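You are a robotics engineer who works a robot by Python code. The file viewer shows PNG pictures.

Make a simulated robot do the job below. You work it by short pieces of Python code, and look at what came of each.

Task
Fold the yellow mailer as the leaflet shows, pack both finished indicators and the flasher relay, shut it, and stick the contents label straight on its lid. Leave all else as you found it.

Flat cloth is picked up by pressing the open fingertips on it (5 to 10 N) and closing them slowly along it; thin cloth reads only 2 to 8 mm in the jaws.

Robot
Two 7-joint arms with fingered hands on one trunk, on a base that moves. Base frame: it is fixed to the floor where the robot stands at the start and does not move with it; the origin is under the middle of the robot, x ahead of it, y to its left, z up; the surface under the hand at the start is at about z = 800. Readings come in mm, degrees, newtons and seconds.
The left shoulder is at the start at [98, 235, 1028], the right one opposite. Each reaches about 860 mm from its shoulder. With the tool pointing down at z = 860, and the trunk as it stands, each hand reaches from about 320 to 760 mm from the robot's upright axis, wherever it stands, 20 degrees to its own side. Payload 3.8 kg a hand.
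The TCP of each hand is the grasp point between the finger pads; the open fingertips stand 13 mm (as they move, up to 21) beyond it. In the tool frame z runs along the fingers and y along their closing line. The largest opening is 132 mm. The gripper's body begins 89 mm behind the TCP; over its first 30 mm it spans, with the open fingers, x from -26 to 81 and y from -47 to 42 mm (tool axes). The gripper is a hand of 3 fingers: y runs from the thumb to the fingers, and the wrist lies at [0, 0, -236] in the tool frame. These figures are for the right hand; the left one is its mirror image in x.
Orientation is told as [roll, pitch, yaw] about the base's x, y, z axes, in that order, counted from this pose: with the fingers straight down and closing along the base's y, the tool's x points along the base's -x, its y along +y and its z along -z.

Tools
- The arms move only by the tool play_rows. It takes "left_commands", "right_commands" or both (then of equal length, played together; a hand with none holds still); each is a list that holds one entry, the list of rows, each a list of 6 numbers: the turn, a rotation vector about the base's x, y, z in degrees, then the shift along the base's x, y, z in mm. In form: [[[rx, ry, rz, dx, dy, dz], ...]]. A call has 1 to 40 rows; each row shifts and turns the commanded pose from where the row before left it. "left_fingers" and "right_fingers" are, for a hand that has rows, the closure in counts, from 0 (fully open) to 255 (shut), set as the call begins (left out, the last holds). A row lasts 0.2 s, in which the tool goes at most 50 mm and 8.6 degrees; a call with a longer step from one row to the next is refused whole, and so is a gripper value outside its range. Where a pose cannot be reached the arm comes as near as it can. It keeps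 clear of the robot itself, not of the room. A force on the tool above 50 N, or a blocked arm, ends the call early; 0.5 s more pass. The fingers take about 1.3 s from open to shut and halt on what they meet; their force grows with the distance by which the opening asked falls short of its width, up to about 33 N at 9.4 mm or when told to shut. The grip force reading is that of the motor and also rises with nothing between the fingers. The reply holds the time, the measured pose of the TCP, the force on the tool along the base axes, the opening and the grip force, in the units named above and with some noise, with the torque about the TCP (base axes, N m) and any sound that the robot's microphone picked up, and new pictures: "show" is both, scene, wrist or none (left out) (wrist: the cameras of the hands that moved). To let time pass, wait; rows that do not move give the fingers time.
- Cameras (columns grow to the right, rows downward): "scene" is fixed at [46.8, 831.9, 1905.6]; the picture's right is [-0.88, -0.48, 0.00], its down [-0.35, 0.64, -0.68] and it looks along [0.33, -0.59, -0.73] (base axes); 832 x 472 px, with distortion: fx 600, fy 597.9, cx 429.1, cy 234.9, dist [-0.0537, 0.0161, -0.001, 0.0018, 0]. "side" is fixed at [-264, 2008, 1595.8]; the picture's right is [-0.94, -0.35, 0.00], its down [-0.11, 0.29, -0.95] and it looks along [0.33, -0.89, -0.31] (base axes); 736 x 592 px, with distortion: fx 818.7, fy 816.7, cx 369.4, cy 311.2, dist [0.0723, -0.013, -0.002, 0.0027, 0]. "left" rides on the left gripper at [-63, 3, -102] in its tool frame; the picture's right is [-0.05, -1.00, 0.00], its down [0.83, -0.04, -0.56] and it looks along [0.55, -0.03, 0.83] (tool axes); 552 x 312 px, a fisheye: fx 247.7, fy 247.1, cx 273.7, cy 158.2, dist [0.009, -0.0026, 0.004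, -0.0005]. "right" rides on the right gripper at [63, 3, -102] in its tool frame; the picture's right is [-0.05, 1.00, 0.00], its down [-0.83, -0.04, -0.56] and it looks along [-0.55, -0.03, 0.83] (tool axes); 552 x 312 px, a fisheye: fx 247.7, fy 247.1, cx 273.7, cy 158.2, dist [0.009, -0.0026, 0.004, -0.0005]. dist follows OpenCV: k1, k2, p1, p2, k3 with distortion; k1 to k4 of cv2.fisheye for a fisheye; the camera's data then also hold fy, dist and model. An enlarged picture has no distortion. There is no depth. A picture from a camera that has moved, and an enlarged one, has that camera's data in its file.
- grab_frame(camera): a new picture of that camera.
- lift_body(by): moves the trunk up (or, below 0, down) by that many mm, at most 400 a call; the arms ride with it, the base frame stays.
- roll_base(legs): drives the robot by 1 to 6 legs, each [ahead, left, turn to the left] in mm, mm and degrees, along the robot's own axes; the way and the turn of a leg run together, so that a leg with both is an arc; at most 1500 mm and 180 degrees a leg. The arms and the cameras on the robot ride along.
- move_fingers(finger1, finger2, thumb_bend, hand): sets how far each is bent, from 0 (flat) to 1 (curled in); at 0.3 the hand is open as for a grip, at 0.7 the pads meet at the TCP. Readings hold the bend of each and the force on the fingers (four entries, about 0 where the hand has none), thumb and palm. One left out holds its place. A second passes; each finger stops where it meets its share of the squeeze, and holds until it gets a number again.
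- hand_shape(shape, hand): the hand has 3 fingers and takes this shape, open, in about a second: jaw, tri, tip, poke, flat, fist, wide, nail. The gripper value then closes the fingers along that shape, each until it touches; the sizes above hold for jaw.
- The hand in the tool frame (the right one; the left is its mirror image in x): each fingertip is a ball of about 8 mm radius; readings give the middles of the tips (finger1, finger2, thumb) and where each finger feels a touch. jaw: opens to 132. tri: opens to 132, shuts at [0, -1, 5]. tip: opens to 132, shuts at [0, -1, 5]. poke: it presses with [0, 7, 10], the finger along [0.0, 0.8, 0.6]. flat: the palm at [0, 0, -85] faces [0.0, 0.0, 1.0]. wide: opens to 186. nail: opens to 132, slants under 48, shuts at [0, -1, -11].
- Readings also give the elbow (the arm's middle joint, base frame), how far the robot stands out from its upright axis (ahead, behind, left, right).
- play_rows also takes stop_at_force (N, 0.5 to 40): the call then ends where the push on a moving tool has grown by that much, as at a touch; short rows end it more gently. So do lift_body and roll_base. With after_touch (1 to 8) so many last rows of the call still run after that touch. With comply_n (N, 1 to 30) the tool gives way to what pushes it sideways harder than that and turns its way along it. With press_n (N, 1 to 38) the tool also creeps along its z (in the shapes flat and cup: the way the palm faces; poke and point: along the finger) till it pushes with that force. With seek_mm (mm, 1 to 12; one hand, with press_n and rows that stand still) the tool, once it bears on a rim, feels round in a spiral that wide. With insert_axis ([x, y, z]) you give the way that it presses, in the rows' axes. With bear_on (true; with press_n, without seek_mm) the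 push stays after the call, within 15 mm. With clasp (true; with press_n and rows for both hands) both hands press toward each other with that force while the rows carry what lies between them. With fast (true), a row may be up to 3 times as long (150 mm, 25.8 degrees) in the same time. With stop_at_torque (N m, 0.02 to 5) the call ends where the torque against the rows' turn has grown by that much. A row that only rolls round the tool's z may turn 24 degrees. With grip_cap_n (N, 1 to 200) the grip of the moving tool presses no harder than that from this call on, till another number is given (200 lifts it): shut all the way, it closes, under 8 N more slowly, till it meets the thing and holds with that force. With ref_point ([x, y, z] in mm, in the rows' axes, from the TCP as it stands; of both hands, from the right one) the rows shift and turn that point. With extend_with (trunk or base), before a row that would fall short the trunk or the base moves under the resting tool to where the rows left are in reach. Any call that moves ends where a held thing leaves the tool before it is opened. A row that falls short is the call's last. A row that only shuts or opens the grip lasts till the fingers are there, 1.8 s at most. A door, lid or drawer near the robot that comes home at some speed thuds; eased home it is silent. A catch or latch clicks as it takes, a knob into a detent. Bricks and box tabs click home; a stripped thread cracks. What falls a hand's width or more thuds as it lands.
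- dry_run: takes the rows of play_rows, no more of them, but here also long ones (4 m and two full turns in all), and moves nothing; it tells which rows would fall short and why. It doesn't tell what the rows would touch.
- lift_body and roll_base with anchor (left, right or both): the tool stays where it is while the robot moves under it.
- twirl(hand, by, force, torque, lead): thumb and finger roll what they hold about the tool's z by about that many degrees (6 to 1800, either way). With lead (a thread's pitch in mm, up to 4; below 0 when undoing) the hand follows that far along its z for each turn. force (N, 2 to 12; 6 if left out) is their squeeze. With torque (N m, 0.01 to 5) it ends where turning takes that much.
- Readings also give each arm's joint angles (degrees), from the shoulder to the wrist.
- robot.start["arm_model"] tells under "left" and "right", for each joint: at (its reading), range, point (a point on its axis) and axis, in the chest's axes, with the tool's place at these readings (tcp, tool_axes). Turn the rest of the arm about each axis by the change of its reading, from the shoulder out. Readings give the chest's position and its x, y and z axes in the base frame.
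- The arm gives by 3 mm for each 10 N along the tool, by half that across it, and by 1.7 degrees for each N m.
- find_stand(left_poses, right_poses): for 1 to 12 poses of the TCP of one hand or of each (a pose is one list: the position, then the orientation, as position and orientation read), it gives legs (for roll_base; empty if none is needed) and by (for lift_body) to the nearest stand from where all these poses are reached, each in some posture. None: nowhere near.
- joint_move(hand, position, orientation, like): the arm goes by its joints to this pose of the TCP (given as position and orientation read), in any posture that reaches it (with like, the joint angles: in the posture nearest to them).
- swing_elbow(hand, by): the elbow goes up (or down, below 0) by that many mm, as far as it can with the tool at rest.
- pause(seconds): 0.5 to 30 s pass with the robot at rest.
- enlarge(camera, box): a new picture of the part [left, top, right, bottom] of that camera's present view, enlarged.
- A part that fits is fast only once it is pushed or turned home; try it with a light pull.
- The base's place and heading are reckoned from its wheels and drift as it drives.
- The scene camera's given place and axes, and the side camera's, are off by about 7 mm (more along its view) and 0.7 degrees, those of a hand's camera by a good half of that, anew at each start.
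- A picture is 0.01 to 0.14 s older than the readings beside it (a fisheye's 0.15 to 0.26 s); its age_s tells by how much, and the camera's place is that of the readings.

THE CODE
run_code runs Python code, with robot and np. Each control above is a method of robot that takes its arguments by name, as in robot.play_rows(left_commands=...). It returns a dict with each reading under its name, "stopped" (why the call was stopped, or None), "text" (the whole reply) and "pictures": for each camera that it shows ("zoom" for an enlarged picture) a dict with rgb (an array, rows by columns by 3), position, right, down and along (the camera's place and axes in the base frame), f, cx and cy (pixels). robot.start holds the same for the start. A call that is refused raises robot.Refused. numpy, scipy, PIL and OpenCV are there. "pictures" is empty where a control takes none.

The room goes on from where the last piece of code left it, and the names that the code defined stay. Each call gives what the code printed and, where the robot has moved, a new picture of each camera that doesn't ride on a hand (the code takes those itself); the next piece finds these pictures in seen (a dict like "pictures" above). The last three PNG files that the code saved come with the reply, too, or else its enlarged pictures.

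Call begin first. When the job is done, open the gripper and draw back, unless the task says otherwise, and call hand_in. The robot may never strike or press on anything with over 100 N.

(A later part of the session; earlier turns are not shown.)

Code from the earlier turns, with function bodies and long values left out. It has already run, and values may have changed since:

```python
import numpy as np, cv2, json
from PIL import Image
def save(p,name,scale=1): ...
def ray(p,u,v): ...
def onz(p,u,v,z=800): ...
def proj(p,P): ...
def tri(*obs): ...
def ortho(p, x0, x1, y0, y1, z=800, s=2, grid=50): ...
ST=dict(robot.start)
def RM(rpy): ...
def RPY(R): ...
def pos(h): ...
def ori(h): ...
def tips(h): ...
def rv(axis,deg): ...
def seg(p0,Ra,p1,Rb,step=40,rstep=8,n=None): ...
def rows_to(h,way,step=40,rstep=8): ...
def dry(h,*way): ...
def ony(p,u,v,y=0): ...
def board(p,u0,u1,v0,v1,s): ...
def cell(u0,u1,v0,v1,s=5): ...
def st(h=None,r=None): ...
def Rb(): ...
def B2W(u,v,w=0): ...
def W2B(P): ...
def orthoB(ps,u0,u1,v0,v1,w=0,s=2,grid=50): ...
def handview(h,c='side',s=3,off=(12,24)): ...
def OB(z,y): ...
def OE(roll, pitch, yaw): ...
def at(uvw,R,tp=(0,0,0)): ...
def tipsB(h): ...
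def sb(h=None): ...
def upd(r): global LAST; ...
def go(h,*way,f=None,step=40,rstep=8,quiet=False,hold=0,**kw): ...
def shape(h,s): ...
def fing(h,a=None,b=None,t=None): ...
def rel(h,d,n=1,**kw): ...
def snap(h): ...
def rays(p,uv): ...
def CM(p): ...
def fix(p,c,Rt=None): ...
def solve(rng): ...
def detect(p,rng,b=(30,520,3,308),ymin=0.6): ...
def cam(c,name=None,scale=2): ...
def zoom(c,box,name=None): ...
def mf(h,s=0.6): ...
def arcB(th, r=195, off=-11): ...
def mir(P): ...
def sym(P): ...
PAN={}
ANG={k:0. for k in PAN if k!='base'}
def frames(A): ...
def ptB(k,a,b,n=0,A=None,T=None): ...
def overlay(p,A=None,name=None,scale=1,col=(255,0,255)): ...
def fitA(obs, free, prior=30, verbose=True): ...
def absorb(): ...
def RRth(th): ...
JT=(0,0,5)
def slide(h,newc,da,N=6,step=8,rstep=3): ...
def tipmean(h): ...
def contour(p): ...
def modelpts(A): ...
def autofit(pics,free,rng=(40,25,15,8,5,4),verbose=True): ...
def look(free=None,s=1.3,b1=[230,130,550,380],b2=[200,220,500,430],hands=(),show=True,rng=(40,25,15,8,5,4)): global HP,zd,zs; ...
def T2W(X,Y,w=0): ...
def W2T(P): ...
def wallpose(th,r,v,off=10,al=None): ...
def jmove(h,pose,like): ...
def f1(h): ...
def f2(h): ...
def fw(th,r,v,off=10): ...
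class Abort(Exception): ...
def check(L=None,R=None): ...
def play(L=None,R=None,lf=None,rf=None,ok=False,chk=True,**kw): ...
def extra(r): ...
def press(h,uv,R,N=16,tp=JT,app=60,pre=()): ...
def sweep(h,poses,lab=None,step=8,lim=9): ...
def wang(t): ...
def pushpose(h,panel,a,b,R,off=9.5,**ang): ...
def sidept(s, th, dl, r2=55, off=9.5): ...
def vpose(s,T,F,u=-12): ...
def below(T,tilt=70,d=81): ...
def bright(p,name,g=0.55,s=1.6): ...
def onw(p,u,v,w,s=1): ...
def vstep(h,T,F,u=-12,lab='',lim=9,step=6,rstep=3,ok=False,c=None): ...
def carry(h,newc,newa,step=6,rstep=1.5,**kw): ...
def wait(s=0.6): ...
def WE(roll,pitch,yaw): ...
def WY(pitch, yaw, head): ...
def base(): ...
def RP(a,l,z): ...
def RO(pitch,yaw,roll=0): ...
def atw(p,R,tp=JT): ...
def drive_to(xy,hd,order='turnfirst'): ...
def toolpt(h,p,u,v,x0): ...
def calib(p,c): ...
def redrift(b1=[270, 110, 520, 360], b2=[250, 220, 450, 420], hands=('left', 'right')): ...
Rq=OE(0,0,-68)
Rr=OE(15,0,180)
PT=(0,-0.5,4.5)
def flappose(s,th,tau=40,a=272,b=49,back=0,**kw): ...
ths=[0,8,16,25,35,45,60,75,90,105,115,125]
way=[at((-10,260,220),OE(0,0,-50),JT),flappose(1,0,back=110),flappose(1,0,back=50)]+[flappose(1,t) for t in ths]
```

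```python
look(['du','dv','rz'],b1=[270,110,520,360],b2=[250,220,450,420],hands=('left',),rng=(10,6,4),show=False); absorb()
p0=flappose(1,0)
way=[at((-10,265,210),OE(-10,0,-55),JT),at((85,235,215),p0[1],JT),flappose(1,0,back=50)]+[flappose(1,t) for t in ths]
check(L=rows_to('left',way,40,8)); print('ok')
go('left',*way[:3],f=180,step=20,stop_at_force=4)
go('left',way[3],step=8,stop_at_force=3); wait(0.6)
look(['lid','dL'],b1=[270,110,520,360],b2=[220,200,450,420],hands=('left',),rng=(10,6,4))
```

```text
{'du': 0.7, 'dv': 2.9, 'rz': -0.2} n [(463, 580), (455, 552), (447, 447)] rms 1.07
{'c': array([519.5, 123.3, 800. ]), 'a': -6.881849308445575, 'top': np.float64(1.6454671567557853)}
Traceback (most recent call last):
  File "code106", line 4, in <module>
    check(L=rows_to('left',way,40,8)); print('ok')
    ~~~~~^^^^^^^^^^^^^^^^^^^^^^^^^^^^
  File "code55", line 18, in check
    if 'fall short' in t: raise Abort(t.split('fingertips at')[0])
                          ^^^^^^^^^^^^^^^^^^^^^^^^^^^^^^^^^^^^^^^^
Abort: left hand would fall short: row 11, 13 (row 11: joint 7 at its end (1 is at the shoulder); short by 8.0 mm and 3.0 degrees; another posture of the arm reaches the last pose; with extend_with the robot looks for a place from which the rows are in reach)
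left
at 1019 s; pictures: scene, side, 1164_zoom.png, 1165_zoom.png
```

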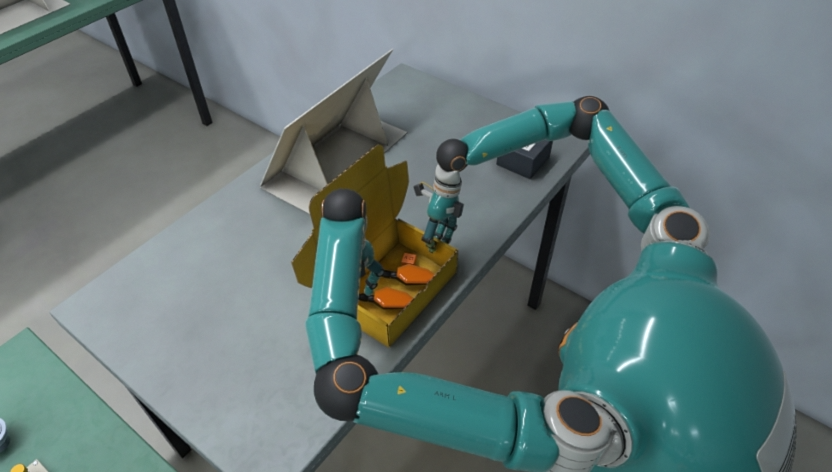

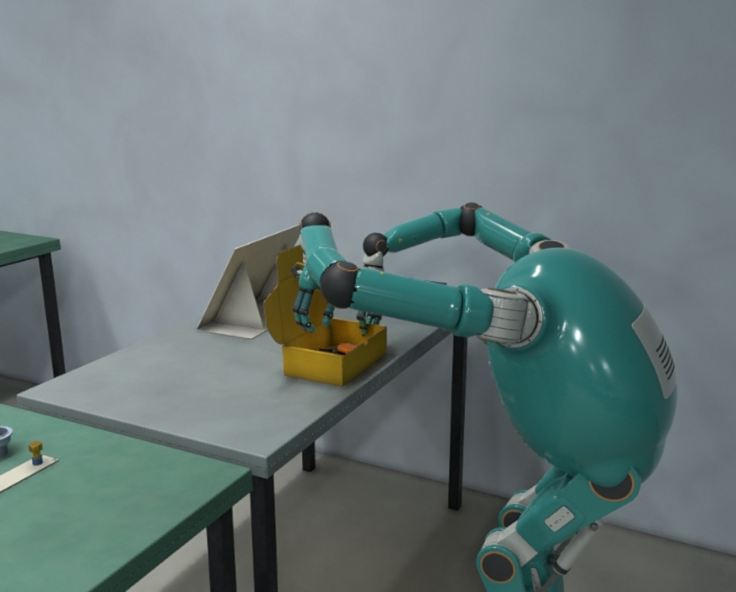

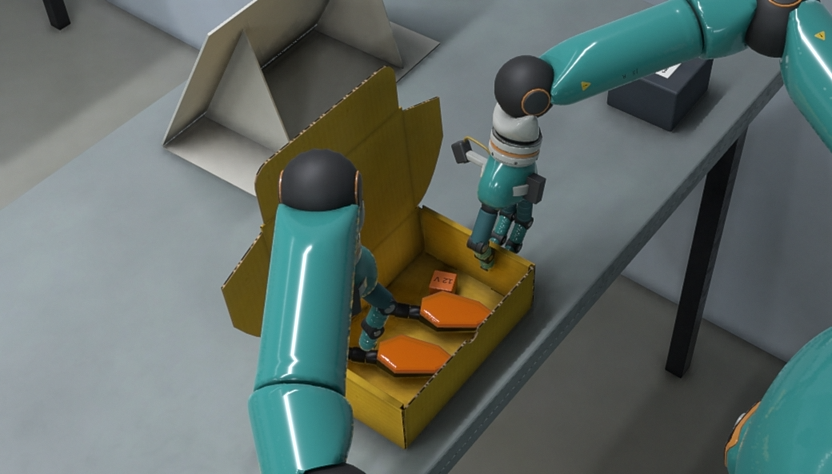

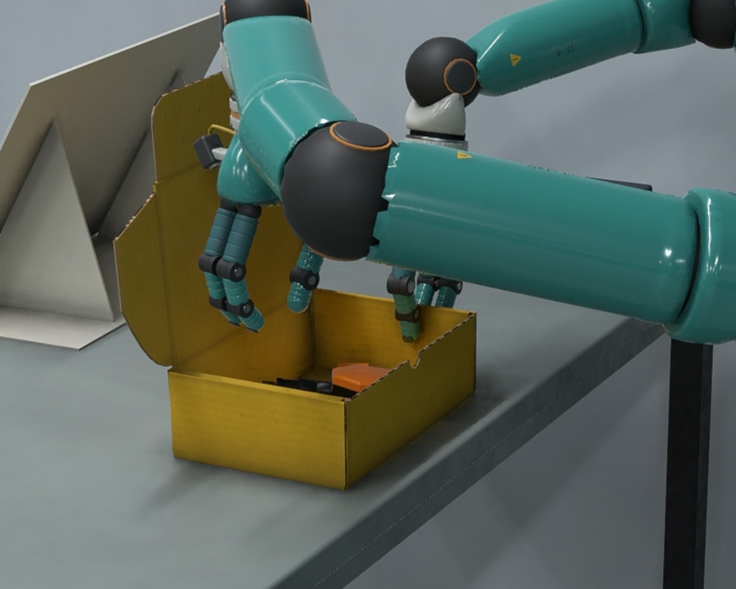

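```python
def flappose(s,th,tau=40,a=272,b=49,back=0,lean=None,**kw):
    k='dL' if s>0 else 'dR'; A=dict(ANG); A[k]=th; A.update(kw)
    R,t=frames(A)[k]; d=R[:,0]; n=s*R[:,1]; m=-R[:,2]
    if lean is None: lean=np.interp(th,[0,25,125],[18,18,-10])
    z0=-(np.cos(np.radians(tau))*d+np.sin(np.radians(tau))*n)
    c,sn=np.cos(np.radians(lean)),np.sin(np.radians(lean)); z=c*z0+sn*m; y=c*m-sn*z0
    P=ptB(k,a,s*(117+b),0,A)-z0*back
    return at(P,OB(z,y),PT)
p0=flappose(1,0)
way=[at((-10,265,210),OE(-10,-8,-55),JT),at((85,235,215),p0[1],JT),flappose(1,0,back=50)]+[flappose(1,t) for t in ths]
check(L=rows_to('left',way,40,8)); print('ok')
go('left',*way[:3],f=180,step=20,stop_at_force=4)
go('left',way[3],step=8,stop_at_force=3); wait(0.6)
look(['lid','dL'],b1=[270,110,520,360],b2=[220,200,450,420],hands=('left',),rng=(10,6,4))
```

```text
ok
L tcp [ 94.5 199.1 228. ] tips [123.5 192.5 237. ] [120.6 210.4 221. ] [ 67.1 190.9 220.2] F [-0.1 -1.  -0.1] ff [0.0, 0.1] [0.1, 0.1] J [ 105   63  -48   61  -69   81 -150] el [-239  409  304]
L tcp [ 95.6 168.9 190.6] tips [124.6 162.3 199.6] [121.7 180.2 183.6] [ 68.3 160.7 182.8] F [0.5 0.1 0.4] ff [0.1, 0.1] [0.0, 0.1] J [ 101   62  -49   66  -71   75 -147] el [-237  406  281]
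{'lid': -1.6, 'dL': -0.2} n [(506, 550), (821, 857), (391, 429)] rms 1.32
at 1033 s; pictures: scene, side, z.png, z2.png, h.png
```

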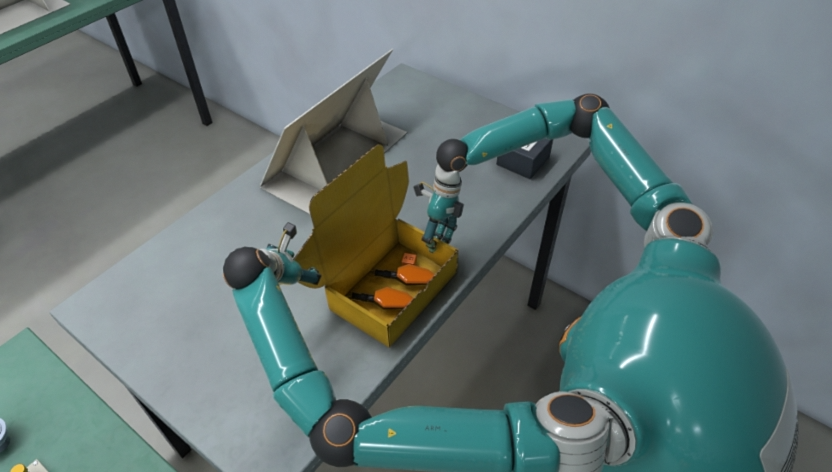

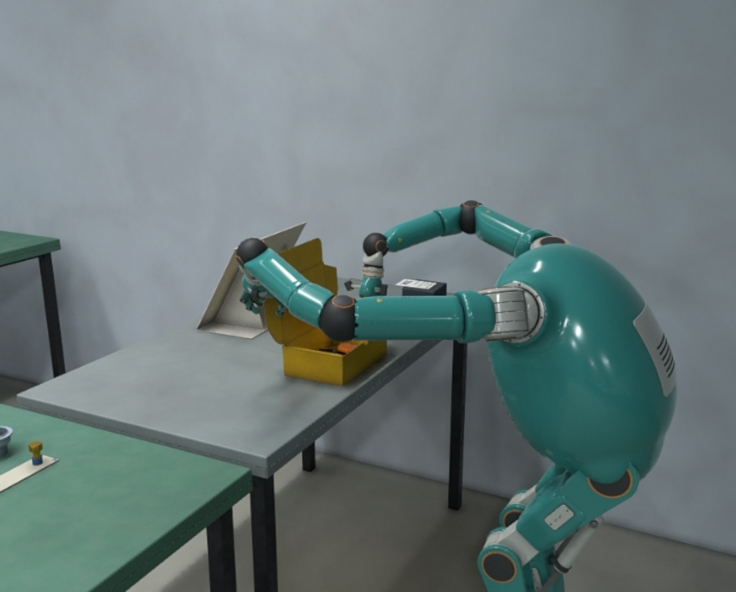

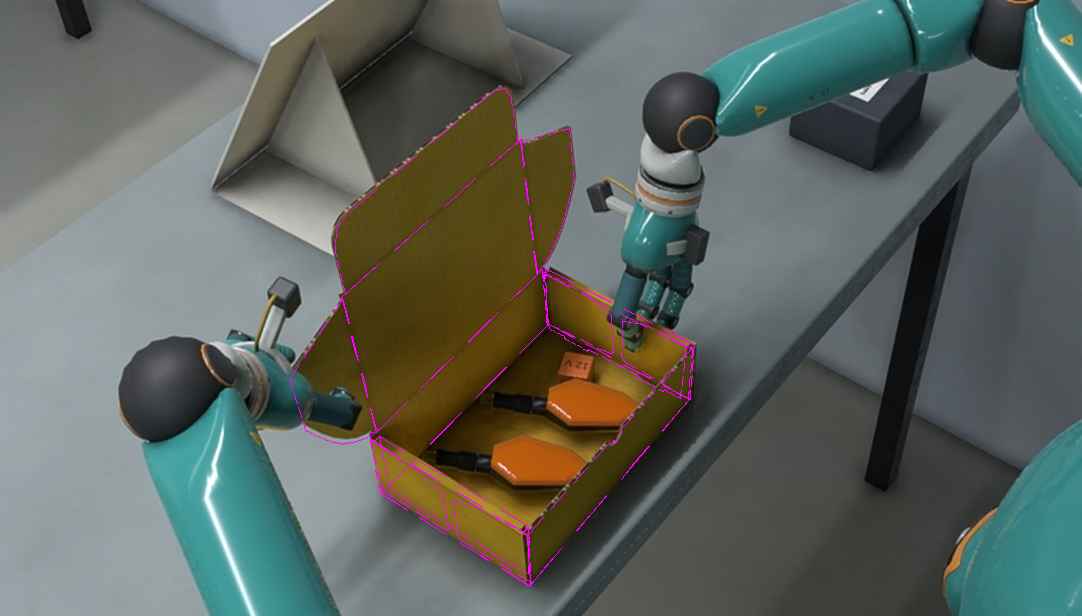

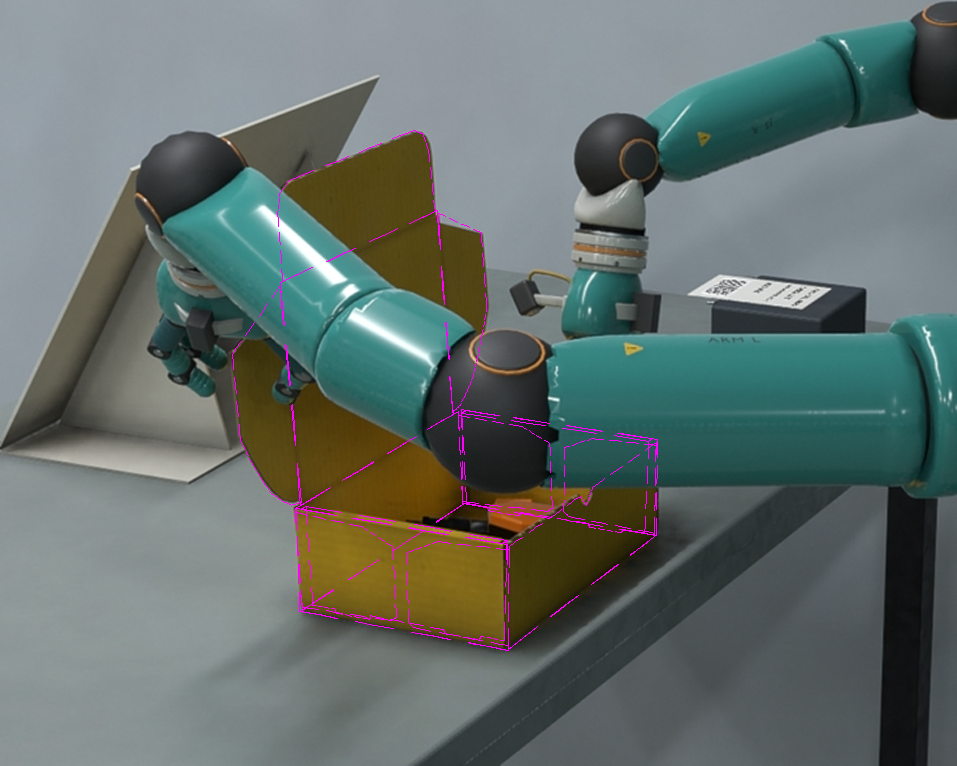

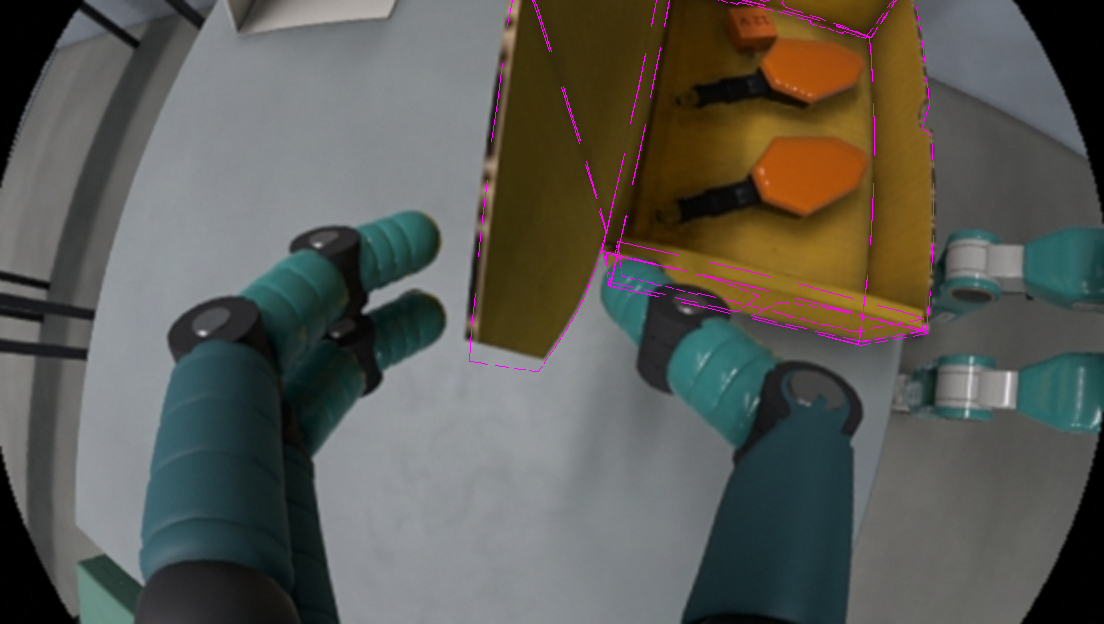

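```python
go('left',flappose(1,0,b=43),step=4,stop_at_force=3)
rel('left',(0,0,0),1,f=255,grip_cap_n=28,ok=True); wait(0.6)
print(ST['left_grip_width'],ST['left_gripper_force'],ST['left_finger forces'],ST['left_touch'],mf('left'))
def twist(h,fn,ths,lim=10,step=5,rstep=4):
    for t in ths:
        go(h,fn(t),step=step,rstep=rstep,quiet=True,stop_at_force=lim); F=mf(h,0.5)
        print(t,F.round(1),(np.array(ST[h+'_torque'])@Rb()).round(2),ST[h+'_finger forces'],ST[h+'_grip_width'])
twist('left',lambda t:flappose(1,t,b=43),[8,16,25,35,45])
ANG['dL']=45
look(['lid','dL'],b1=[270,110,520,360],b2=[220,200,450,420],hands=('left',),rng=(25,15,10,6,4))
```

```text
L tcp [ 92.3 161.7 189.6] tips [121.3 155.  198.5] [118.4 172.9 182.6] [ 64.9 153.5 181.9] F [-0.2 -0.8  0. ] ff [0.1, 0.1] [0.0, 0.0] J [ 101   61  -49   67  -71   75 -146] el [-236  403  286]
L tcp [ 92.1 161.3 189.3] tips [102.  150.5 194.4] [100.7 168.5 179.3] [ 87.8 158.4 186.2] F [ 0.1 -0.2  0.1] ff [12.8, 12.6] [25.8, 0.1] J [ 101   61  -49   67  -71   75 -146] el [-236  403  286]
0.0 28.2 [12.8, 12.9, 0.0, 0.0, 26.3, 0.1] [[-11.5, 3.1, 3.8], [10.0, 3.0, 2.8], [0.0, -1.0, 4.3]] [-0.8 -1.3 -0.1]
8 [-0.3 -0.8 -0.1] [-0.1  0.1 -0.1] [12.6, 13.2, 0.1, 0.1, 26.6, 0.1] 0.0
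16 [-0.2  0.2 -0.1] [ 0.   0.  -0.1] [12.6, 14.0, 0.1, 0.0, 26.6, 0.0] 0.0
25 [-0.1  0.5 -0.4] [-0.   0.1 -0.1] [12.5, 15.5, 0.0, 0.1, 28.0, 0.0] 0.0
35 [0.9 1.8 0.6] [ 0.1 -0.  -0.1] [12.4, 15.6, 0.0, 0.0, 26.7, 0.0] 0.0
45 [0.7 1.7 0. ] [-0.  -0.1 -0.1] [11.8, 16.4, 0.0, 0.0, 26.8, 0.0] 0.0
{'lid': -0.3, 'dL': 40.8} n [(776, 882), (485, 568), (480, 523)] rms 1.25
at 1045 s; pictures: scene, side, z.png, z2.png, h.png
```

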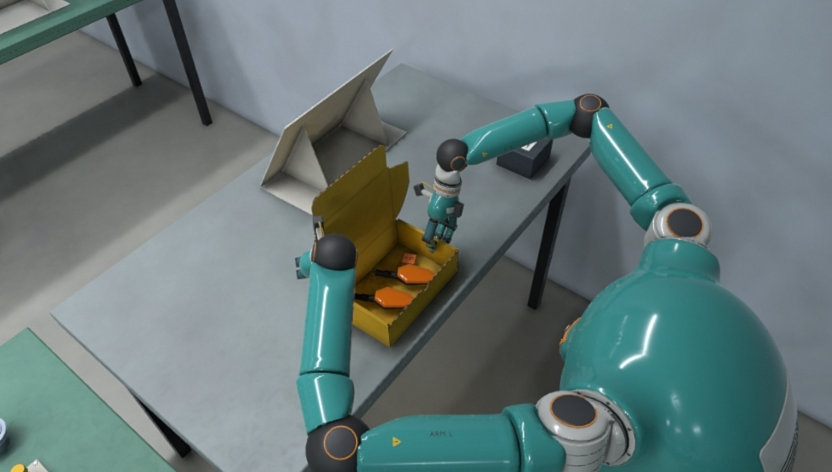

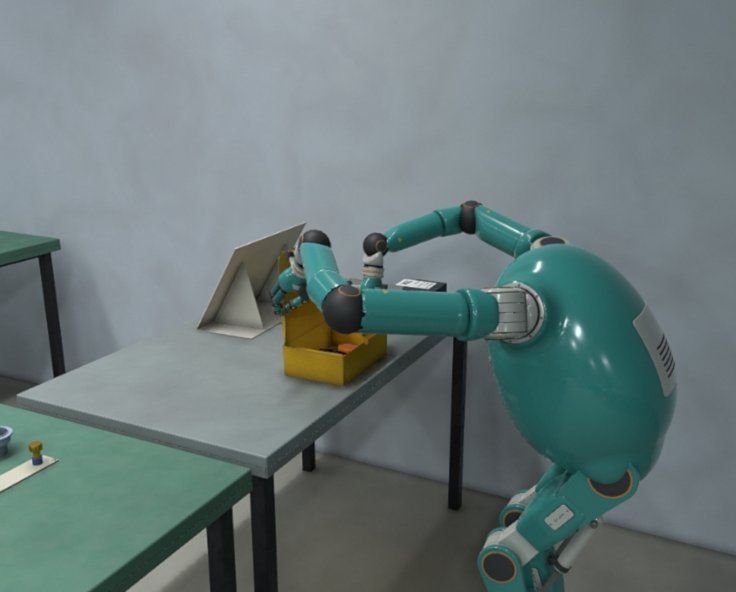

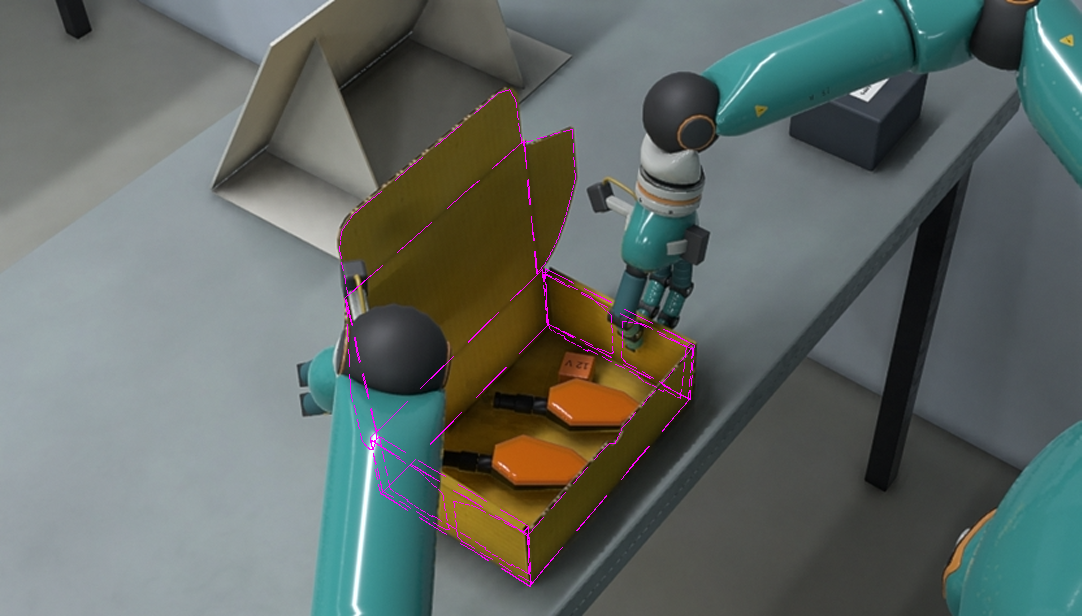

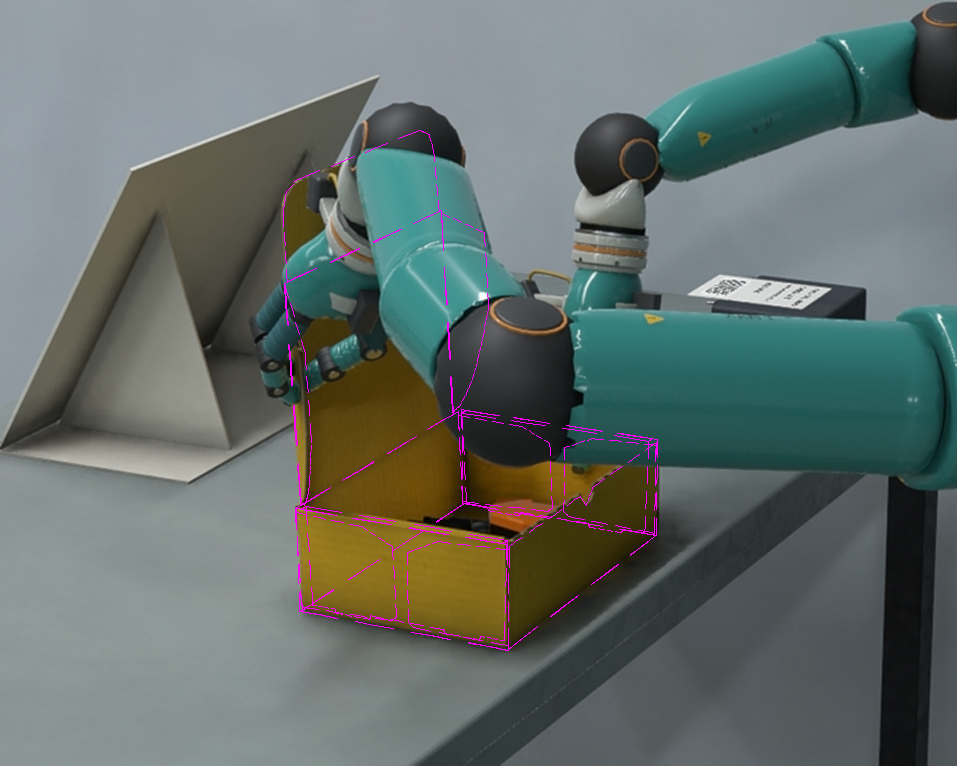

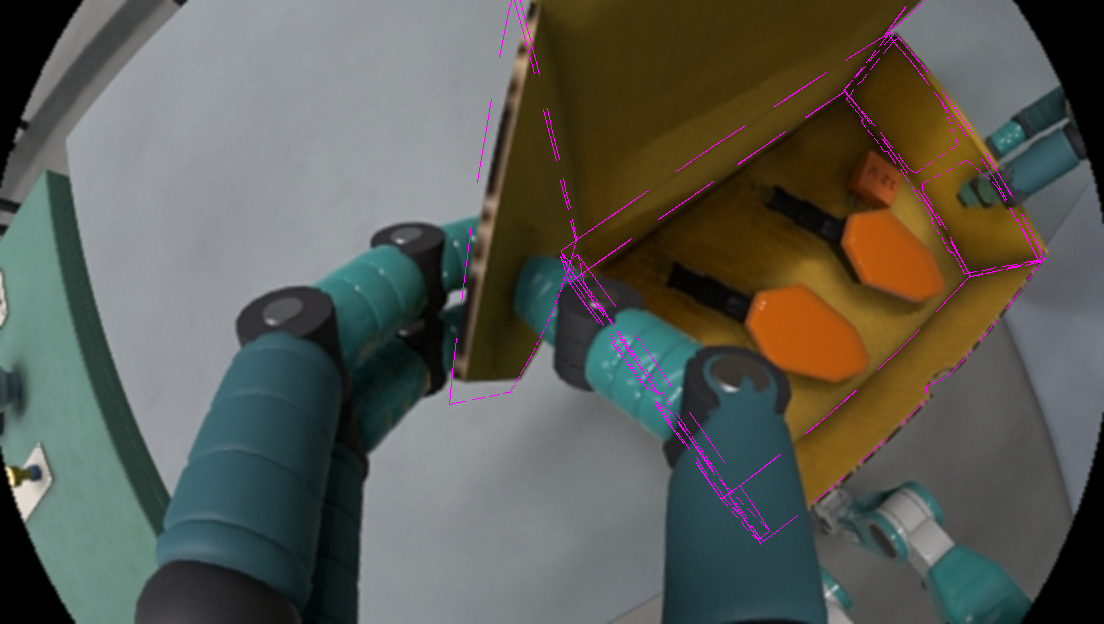

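```python
ANG['lid']=-1.5
twist('left',lambda t:flappose(1,t,b=43),[60,75,90,100,110,120])
ANG['dL']=118
look(['lid','dL'],b1=[270,110,520,360],b2=[220,200,450,420],hands=('left',),rng=(25,15,10,6,4)); sb()
```

```text
60 [0.1 1.8 0.1] [ 0.1 -0.  -0. ] [12.0, 16.1, 0.1, 0.0, 26.9, 0.0] 0.0
75 [ 0.3  1.  -0.4] [ 0.1 -0.  -0.1] [11.0, 16.6, 0.1, 0.1, 26.6, 0.1] 0.0
90 [ 0.2  1.  -0.3] [ 0.1 -0.  -0.1] [11.1, 16.2, 0.1, 0.0, 26.4, 0.0] 0.0
100 [-0.6  0.3 -0.5] [ 0.1  0.  -0.1] [10.6, 17.0, 0.0, 0.0, 27.5, 0.0] 0.0
110 [-0.1  1.6 -0.6] [ 0.1  0.  -0.1] [11.2, 17.2, 0.0, 0.1, 27.2, 0.0] 0.0
120 [-0.5  0.4 -0.5] [ 0.1  0.  -0. ] [10.7, 17.9, 0.1, 0.0, 28.2, 0.1] 0.0
{'lid': -2.1, 'dL': 115.7} n [(384, 538), (476, 574), (426, 468)] rms 1.79
L tcp [ 55.4  93.6 192.4] tips [ 64.3 104.7 195.5] [ 45.6  97.8 181.5] [ 60.4  87.8 190. ] F [-0.5  0.4 -0.5] ff [10.7, 17.9] [28.2, 0.1] J [ 116   48  -65   94 -120   99    2] el [-197  320  322]
R tcp [ -26.3 -128.8   59. ] tips [ -13.7 -137.4   52. ] [ -38.5 -137.5   51.5] [ -26.3 -116.9   59.3] F [ 1.  -0.3 -1.8] ff [11.0, 8.2] [19.1, 0.1] J [119  64 -92  93 -69  67 -38] el [-218 -413  344]
at 1055 s; pictures: scene, side, z.png, z2.png, h.png
```

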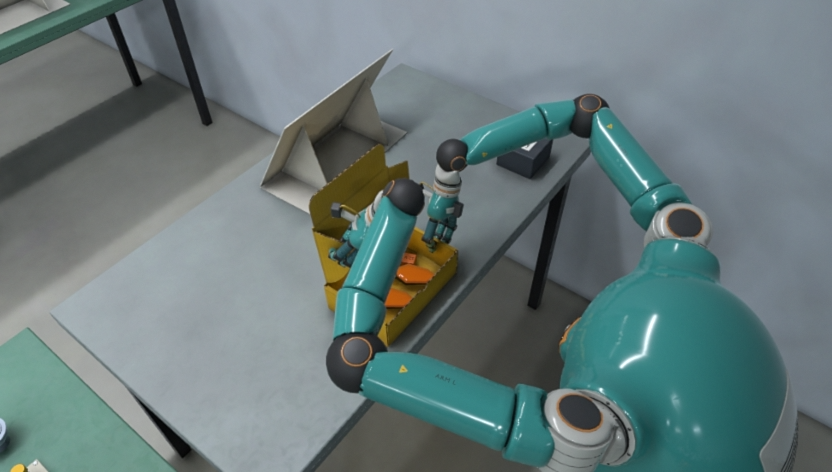

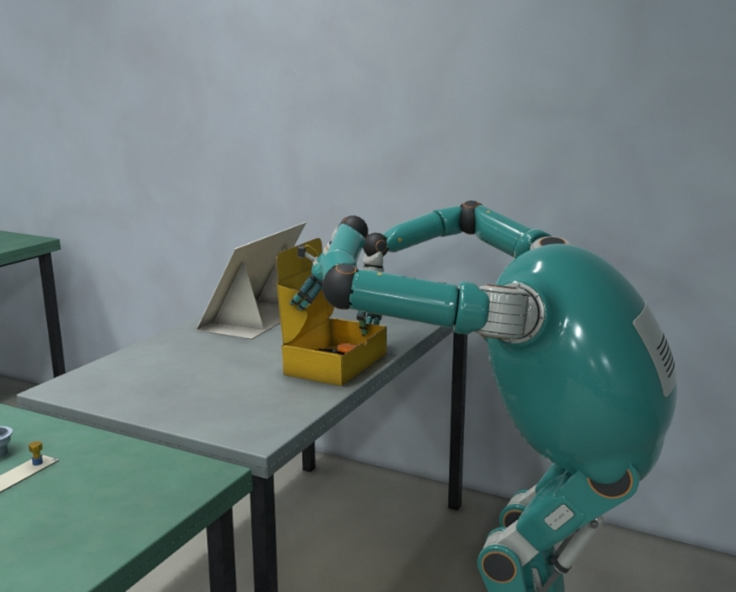

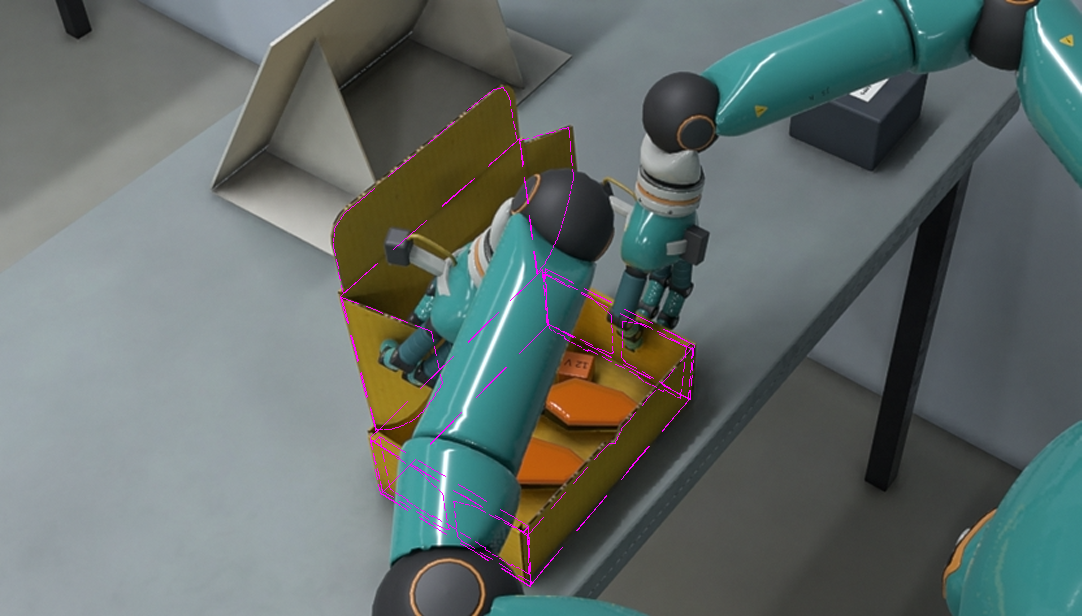

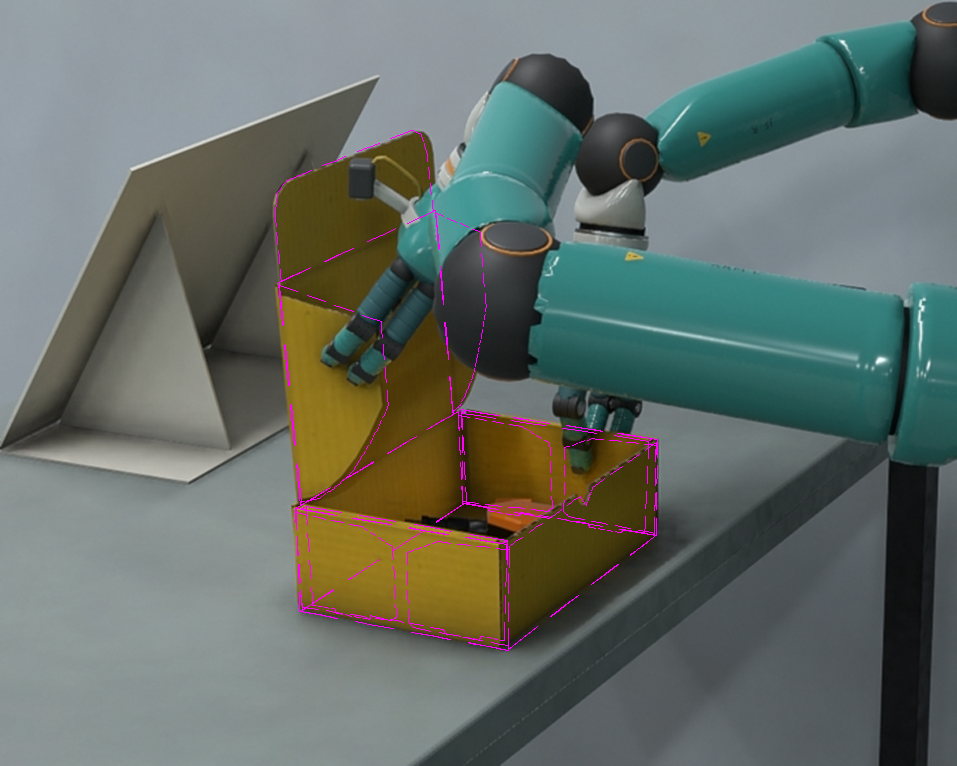

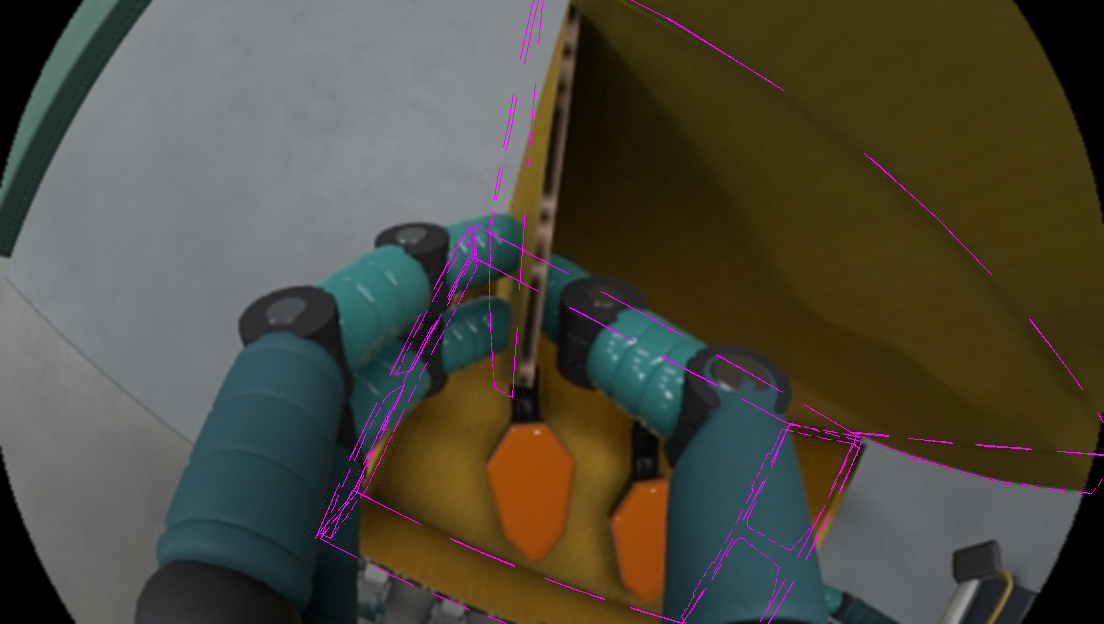

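```python
ANG['lid']=-1.5
twist('left',lambda t:flappose(1,t,b=43),[128,110,92])
rel('left',(0,0,0),3,f=185,ok=True); wait(0.6)
ANG['dL']=90
hp=[cam('left'),cam('right')]; autofit(hp,['du','dv','rz','lid','dL'],(15,10,6,4))
Image.fromarray(np.hstack([overlay(p,scale=1.7) for p in hp])).save('h.png')
A_h=dict(ANG)
zs=zoom('scene',[270,110,520,360]); zd=zoom('side',[220,200,450,420]); autofit([zs,zd],['du','dv','rz','lid','dL'],(15,10,6,4))
overlay(zs,name='z.png',scale=1.3); overlay(zd,name='z2.png',scale=1.3)
```

```text
128 [-1.3 -0.3 -0.8] [ 0.1  0.1 -0.1] [9.9, 18.7, 0.1, 0.0, 28.6, 0.0] 0.0
110 [-0.5 -0.9 -0.6] [ 0.1  0.1 -0.1] [11.3, 16.2, 0.1, 0.1, 27.8, 0.0] 0.0
92 [-0.5 -0.9  1. ] [ 0.   0.  -0.1] [11.6, 14.9, 0.0, 0.0, 27.3, 0.0] 0.0
L tcp [ 50.6 116.2 191.8] tips [ 62.8 142.4 195.3] [ 43.4 142.1 180.3] [ 54.   89.8 189.1] F [-0.1  0.   0.4] ff [0.0, 0.1] [0.0, 0.0] J [ 115   59  -65  102 -114   87  -21] el [-221  375  324]
{'du': 0.9, 'dv': -4.4, 'rz': 0.4, 'lid': -3.3, 'dL': 82.5} n [(515, 521), (434, 474)] rms 1.48
{'du': 0.8, 'dv': -0.3, 'rz': -0.2, 'lid': -1.7, 'dL': 63.6} n [(418, 575), (488, 604)] rms 1.21
at 1063 s; pictures: scene, side, h.png, z.png, z2.png
```

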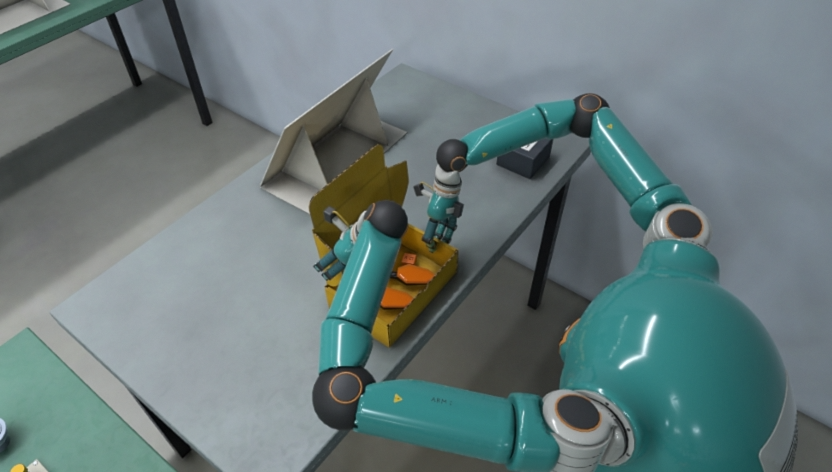

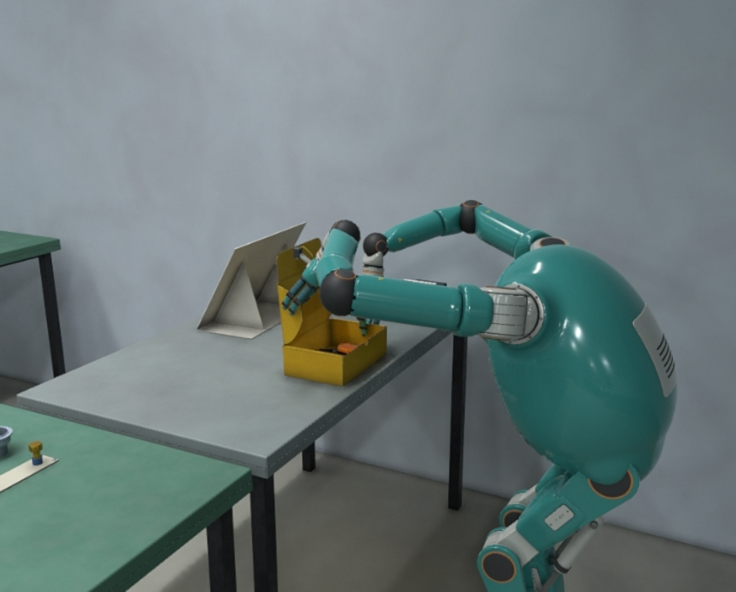

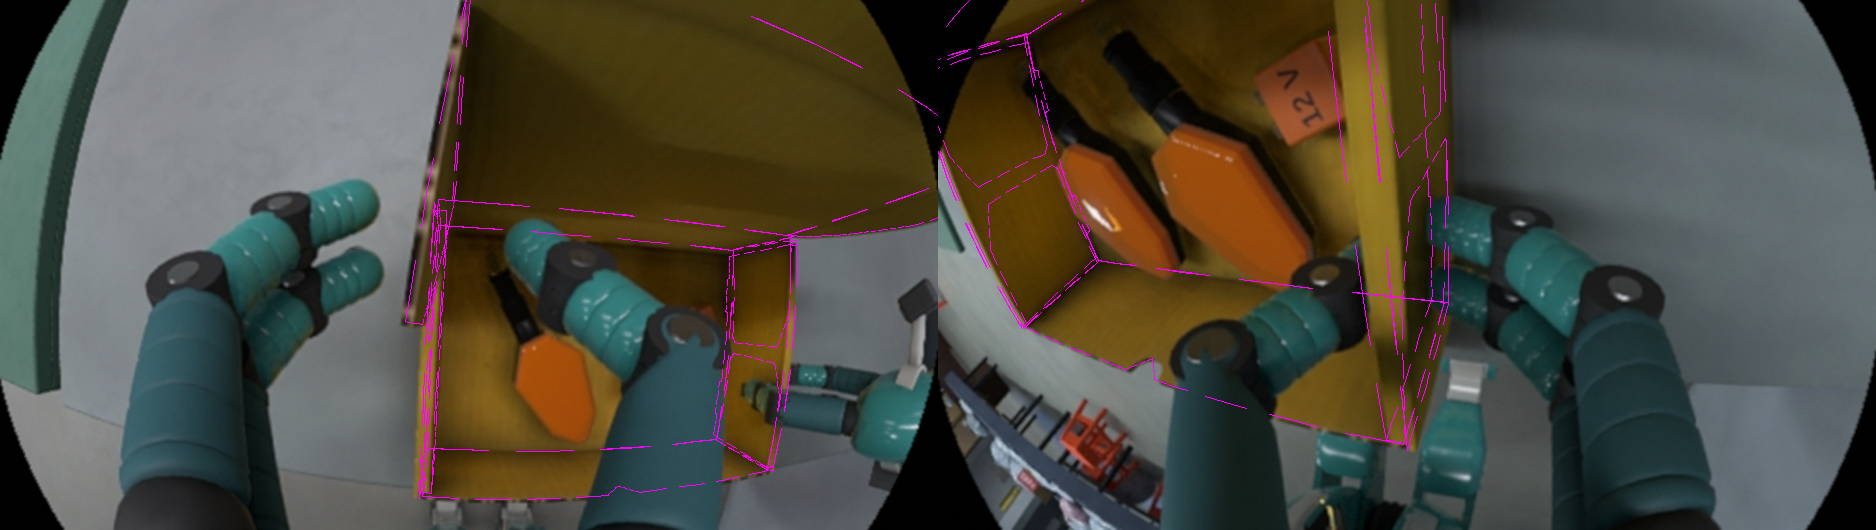

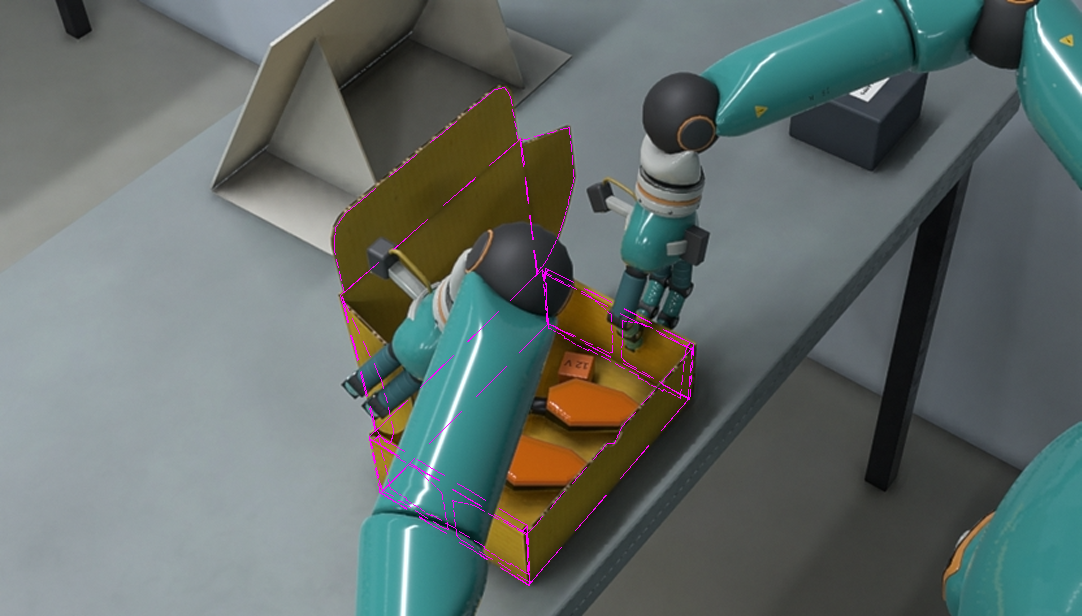

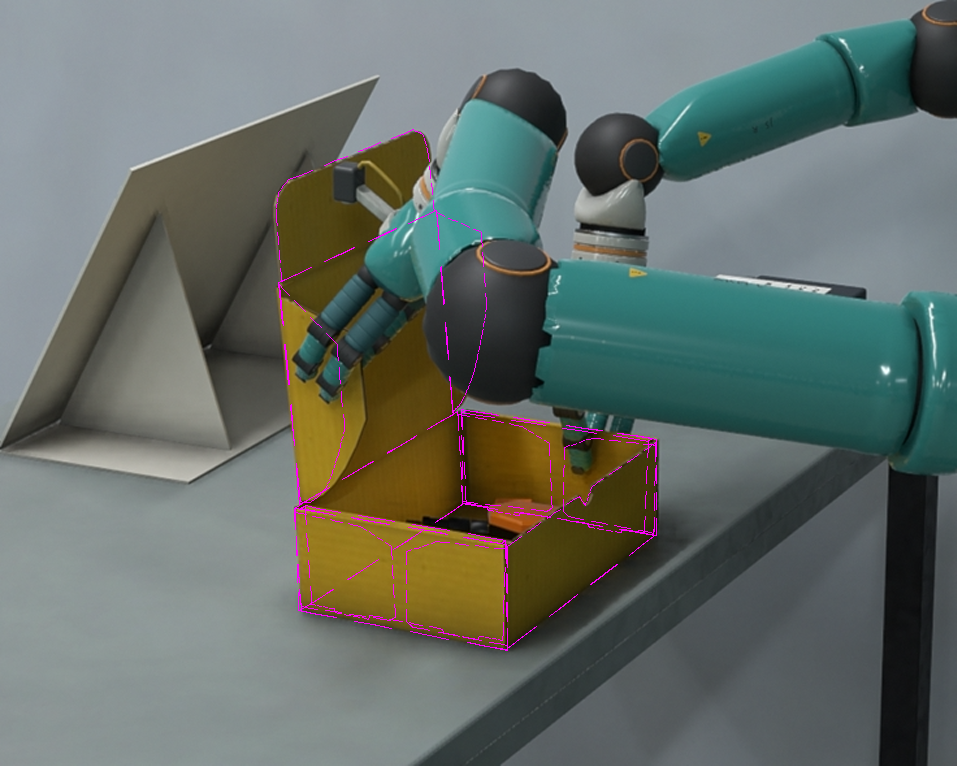

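```python
ANG.update(A_h); ANG['lid']=-2.5; ANG['dL']=82.5
redrift(b2=[220,200,450,420])
go('left',flappose(1,83,b=43),step=4,rstep=3,stop_at_force=4)
rel('left',(0,0,0),1,f=255,grip_cap_n=28,ok=True); wait(0.6)
print(ST['left_finger forces'],mf('left'))
twist('left',lambda t:flappose(1,t,b=43),[100,118,131,112,92])
rel('left',(0,0,0),3,f=185,ok=True); wait(0.6)
ANG['dL']=90
hp=[cam('left'),cam('right')]; autofit(hp,['du','dv','rz','lid','dL'],(15,10,6,4))
overlay(hp[0],name='h.png',scale=2); save(hp[0],'l.png',2)
```

```text
{'du': 1.1, 'dv': -4.9, 'rz': 0.6} n [(529, 568), (469, 519)] rms 1.52
{'c': array([520. , 118.3, 800. ]), 'a': -6.299761136816121, 'top': np.float64(1.6454671567557853)}
{'du': -2.2, 'dv': 5.1, 'rz': -0.7} n [(408, 573), (470, 603)] rms 1.36
L tcp [ 51.4 121.6 194.4] tips [ 66.9 146.  198. ] [ 47.3 148.5 183.5] [ 51.2  95.1 191.2] F [ 0.5  0.6 -0.2] ff [0.0, 0.0] [0.1, 0.1] J [ 114   60  -64  101 -111   84  -30] el [-223  390  329]
L tcp [ 51.4 121.5 194.3] tips [ 64.2 128.2 197.8] [ 44.6 130.1 184.1] [ 53.4 112.9 191.2] F [-0.1  0.2 -0. ] ff [3.0, 1.9] [4.4, 0.0] J [ 114   60  -64  101 -111   84  -30] el [-223  390  329]
[13.3, 12.4, 0.0, 0.0, 25.0, 0.0] [ 0.   0.7 -0.1]
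100 [ 0.2  1.4 -0.2] [ 0.1 -0.   0. ] [13.9, 12.9, 0.1, 0.0, 25.3, 0.0] 0.1
118 [0.6 2.2 0. ] [ 0.1 -0.   0. ] [14.2, 13.8, 0.0, 0.0, 26.3, 0.1] 0.1
131 [-0.1  1.8  0. ] [ 0.1 -0.   0. ] [13.2, 14.2, 0.0, 0.1, 26.0, 0.1] 0.1
112 [1.  1.7 0.9] [ 0.1 -0.1  0. ] [15.3, 12.4, 0.0, 0.1, 25.9, 0.0] 0.1
92 [0.5 1.1 1.2] [-0.  -0.1  0. ] [15.7, 11.6, 0.0, 0.0, 26.5, 0.0] 0.1
L tcp [ 51.8 113.9 192.9] tips [ 64.2 140.6 195.1] [ 43.6 139.5 181.2] [ 55.2  87.2 190.6] F [0.1 0.3 0.3] ff [0.0, 0.0] [0.0, 0.1] J [ 115   57  -64   99 -113   88  -22] el [-216  374  326]
{'du': 1.9, 'dv': -0.9, 'rz': -0.8, 'lid': -0.8, 'dL': 87.3} n [(581, 581), (479, 499)] rms 1.12
at 1079 s; pictures: scene, side, h.png, l.png
```

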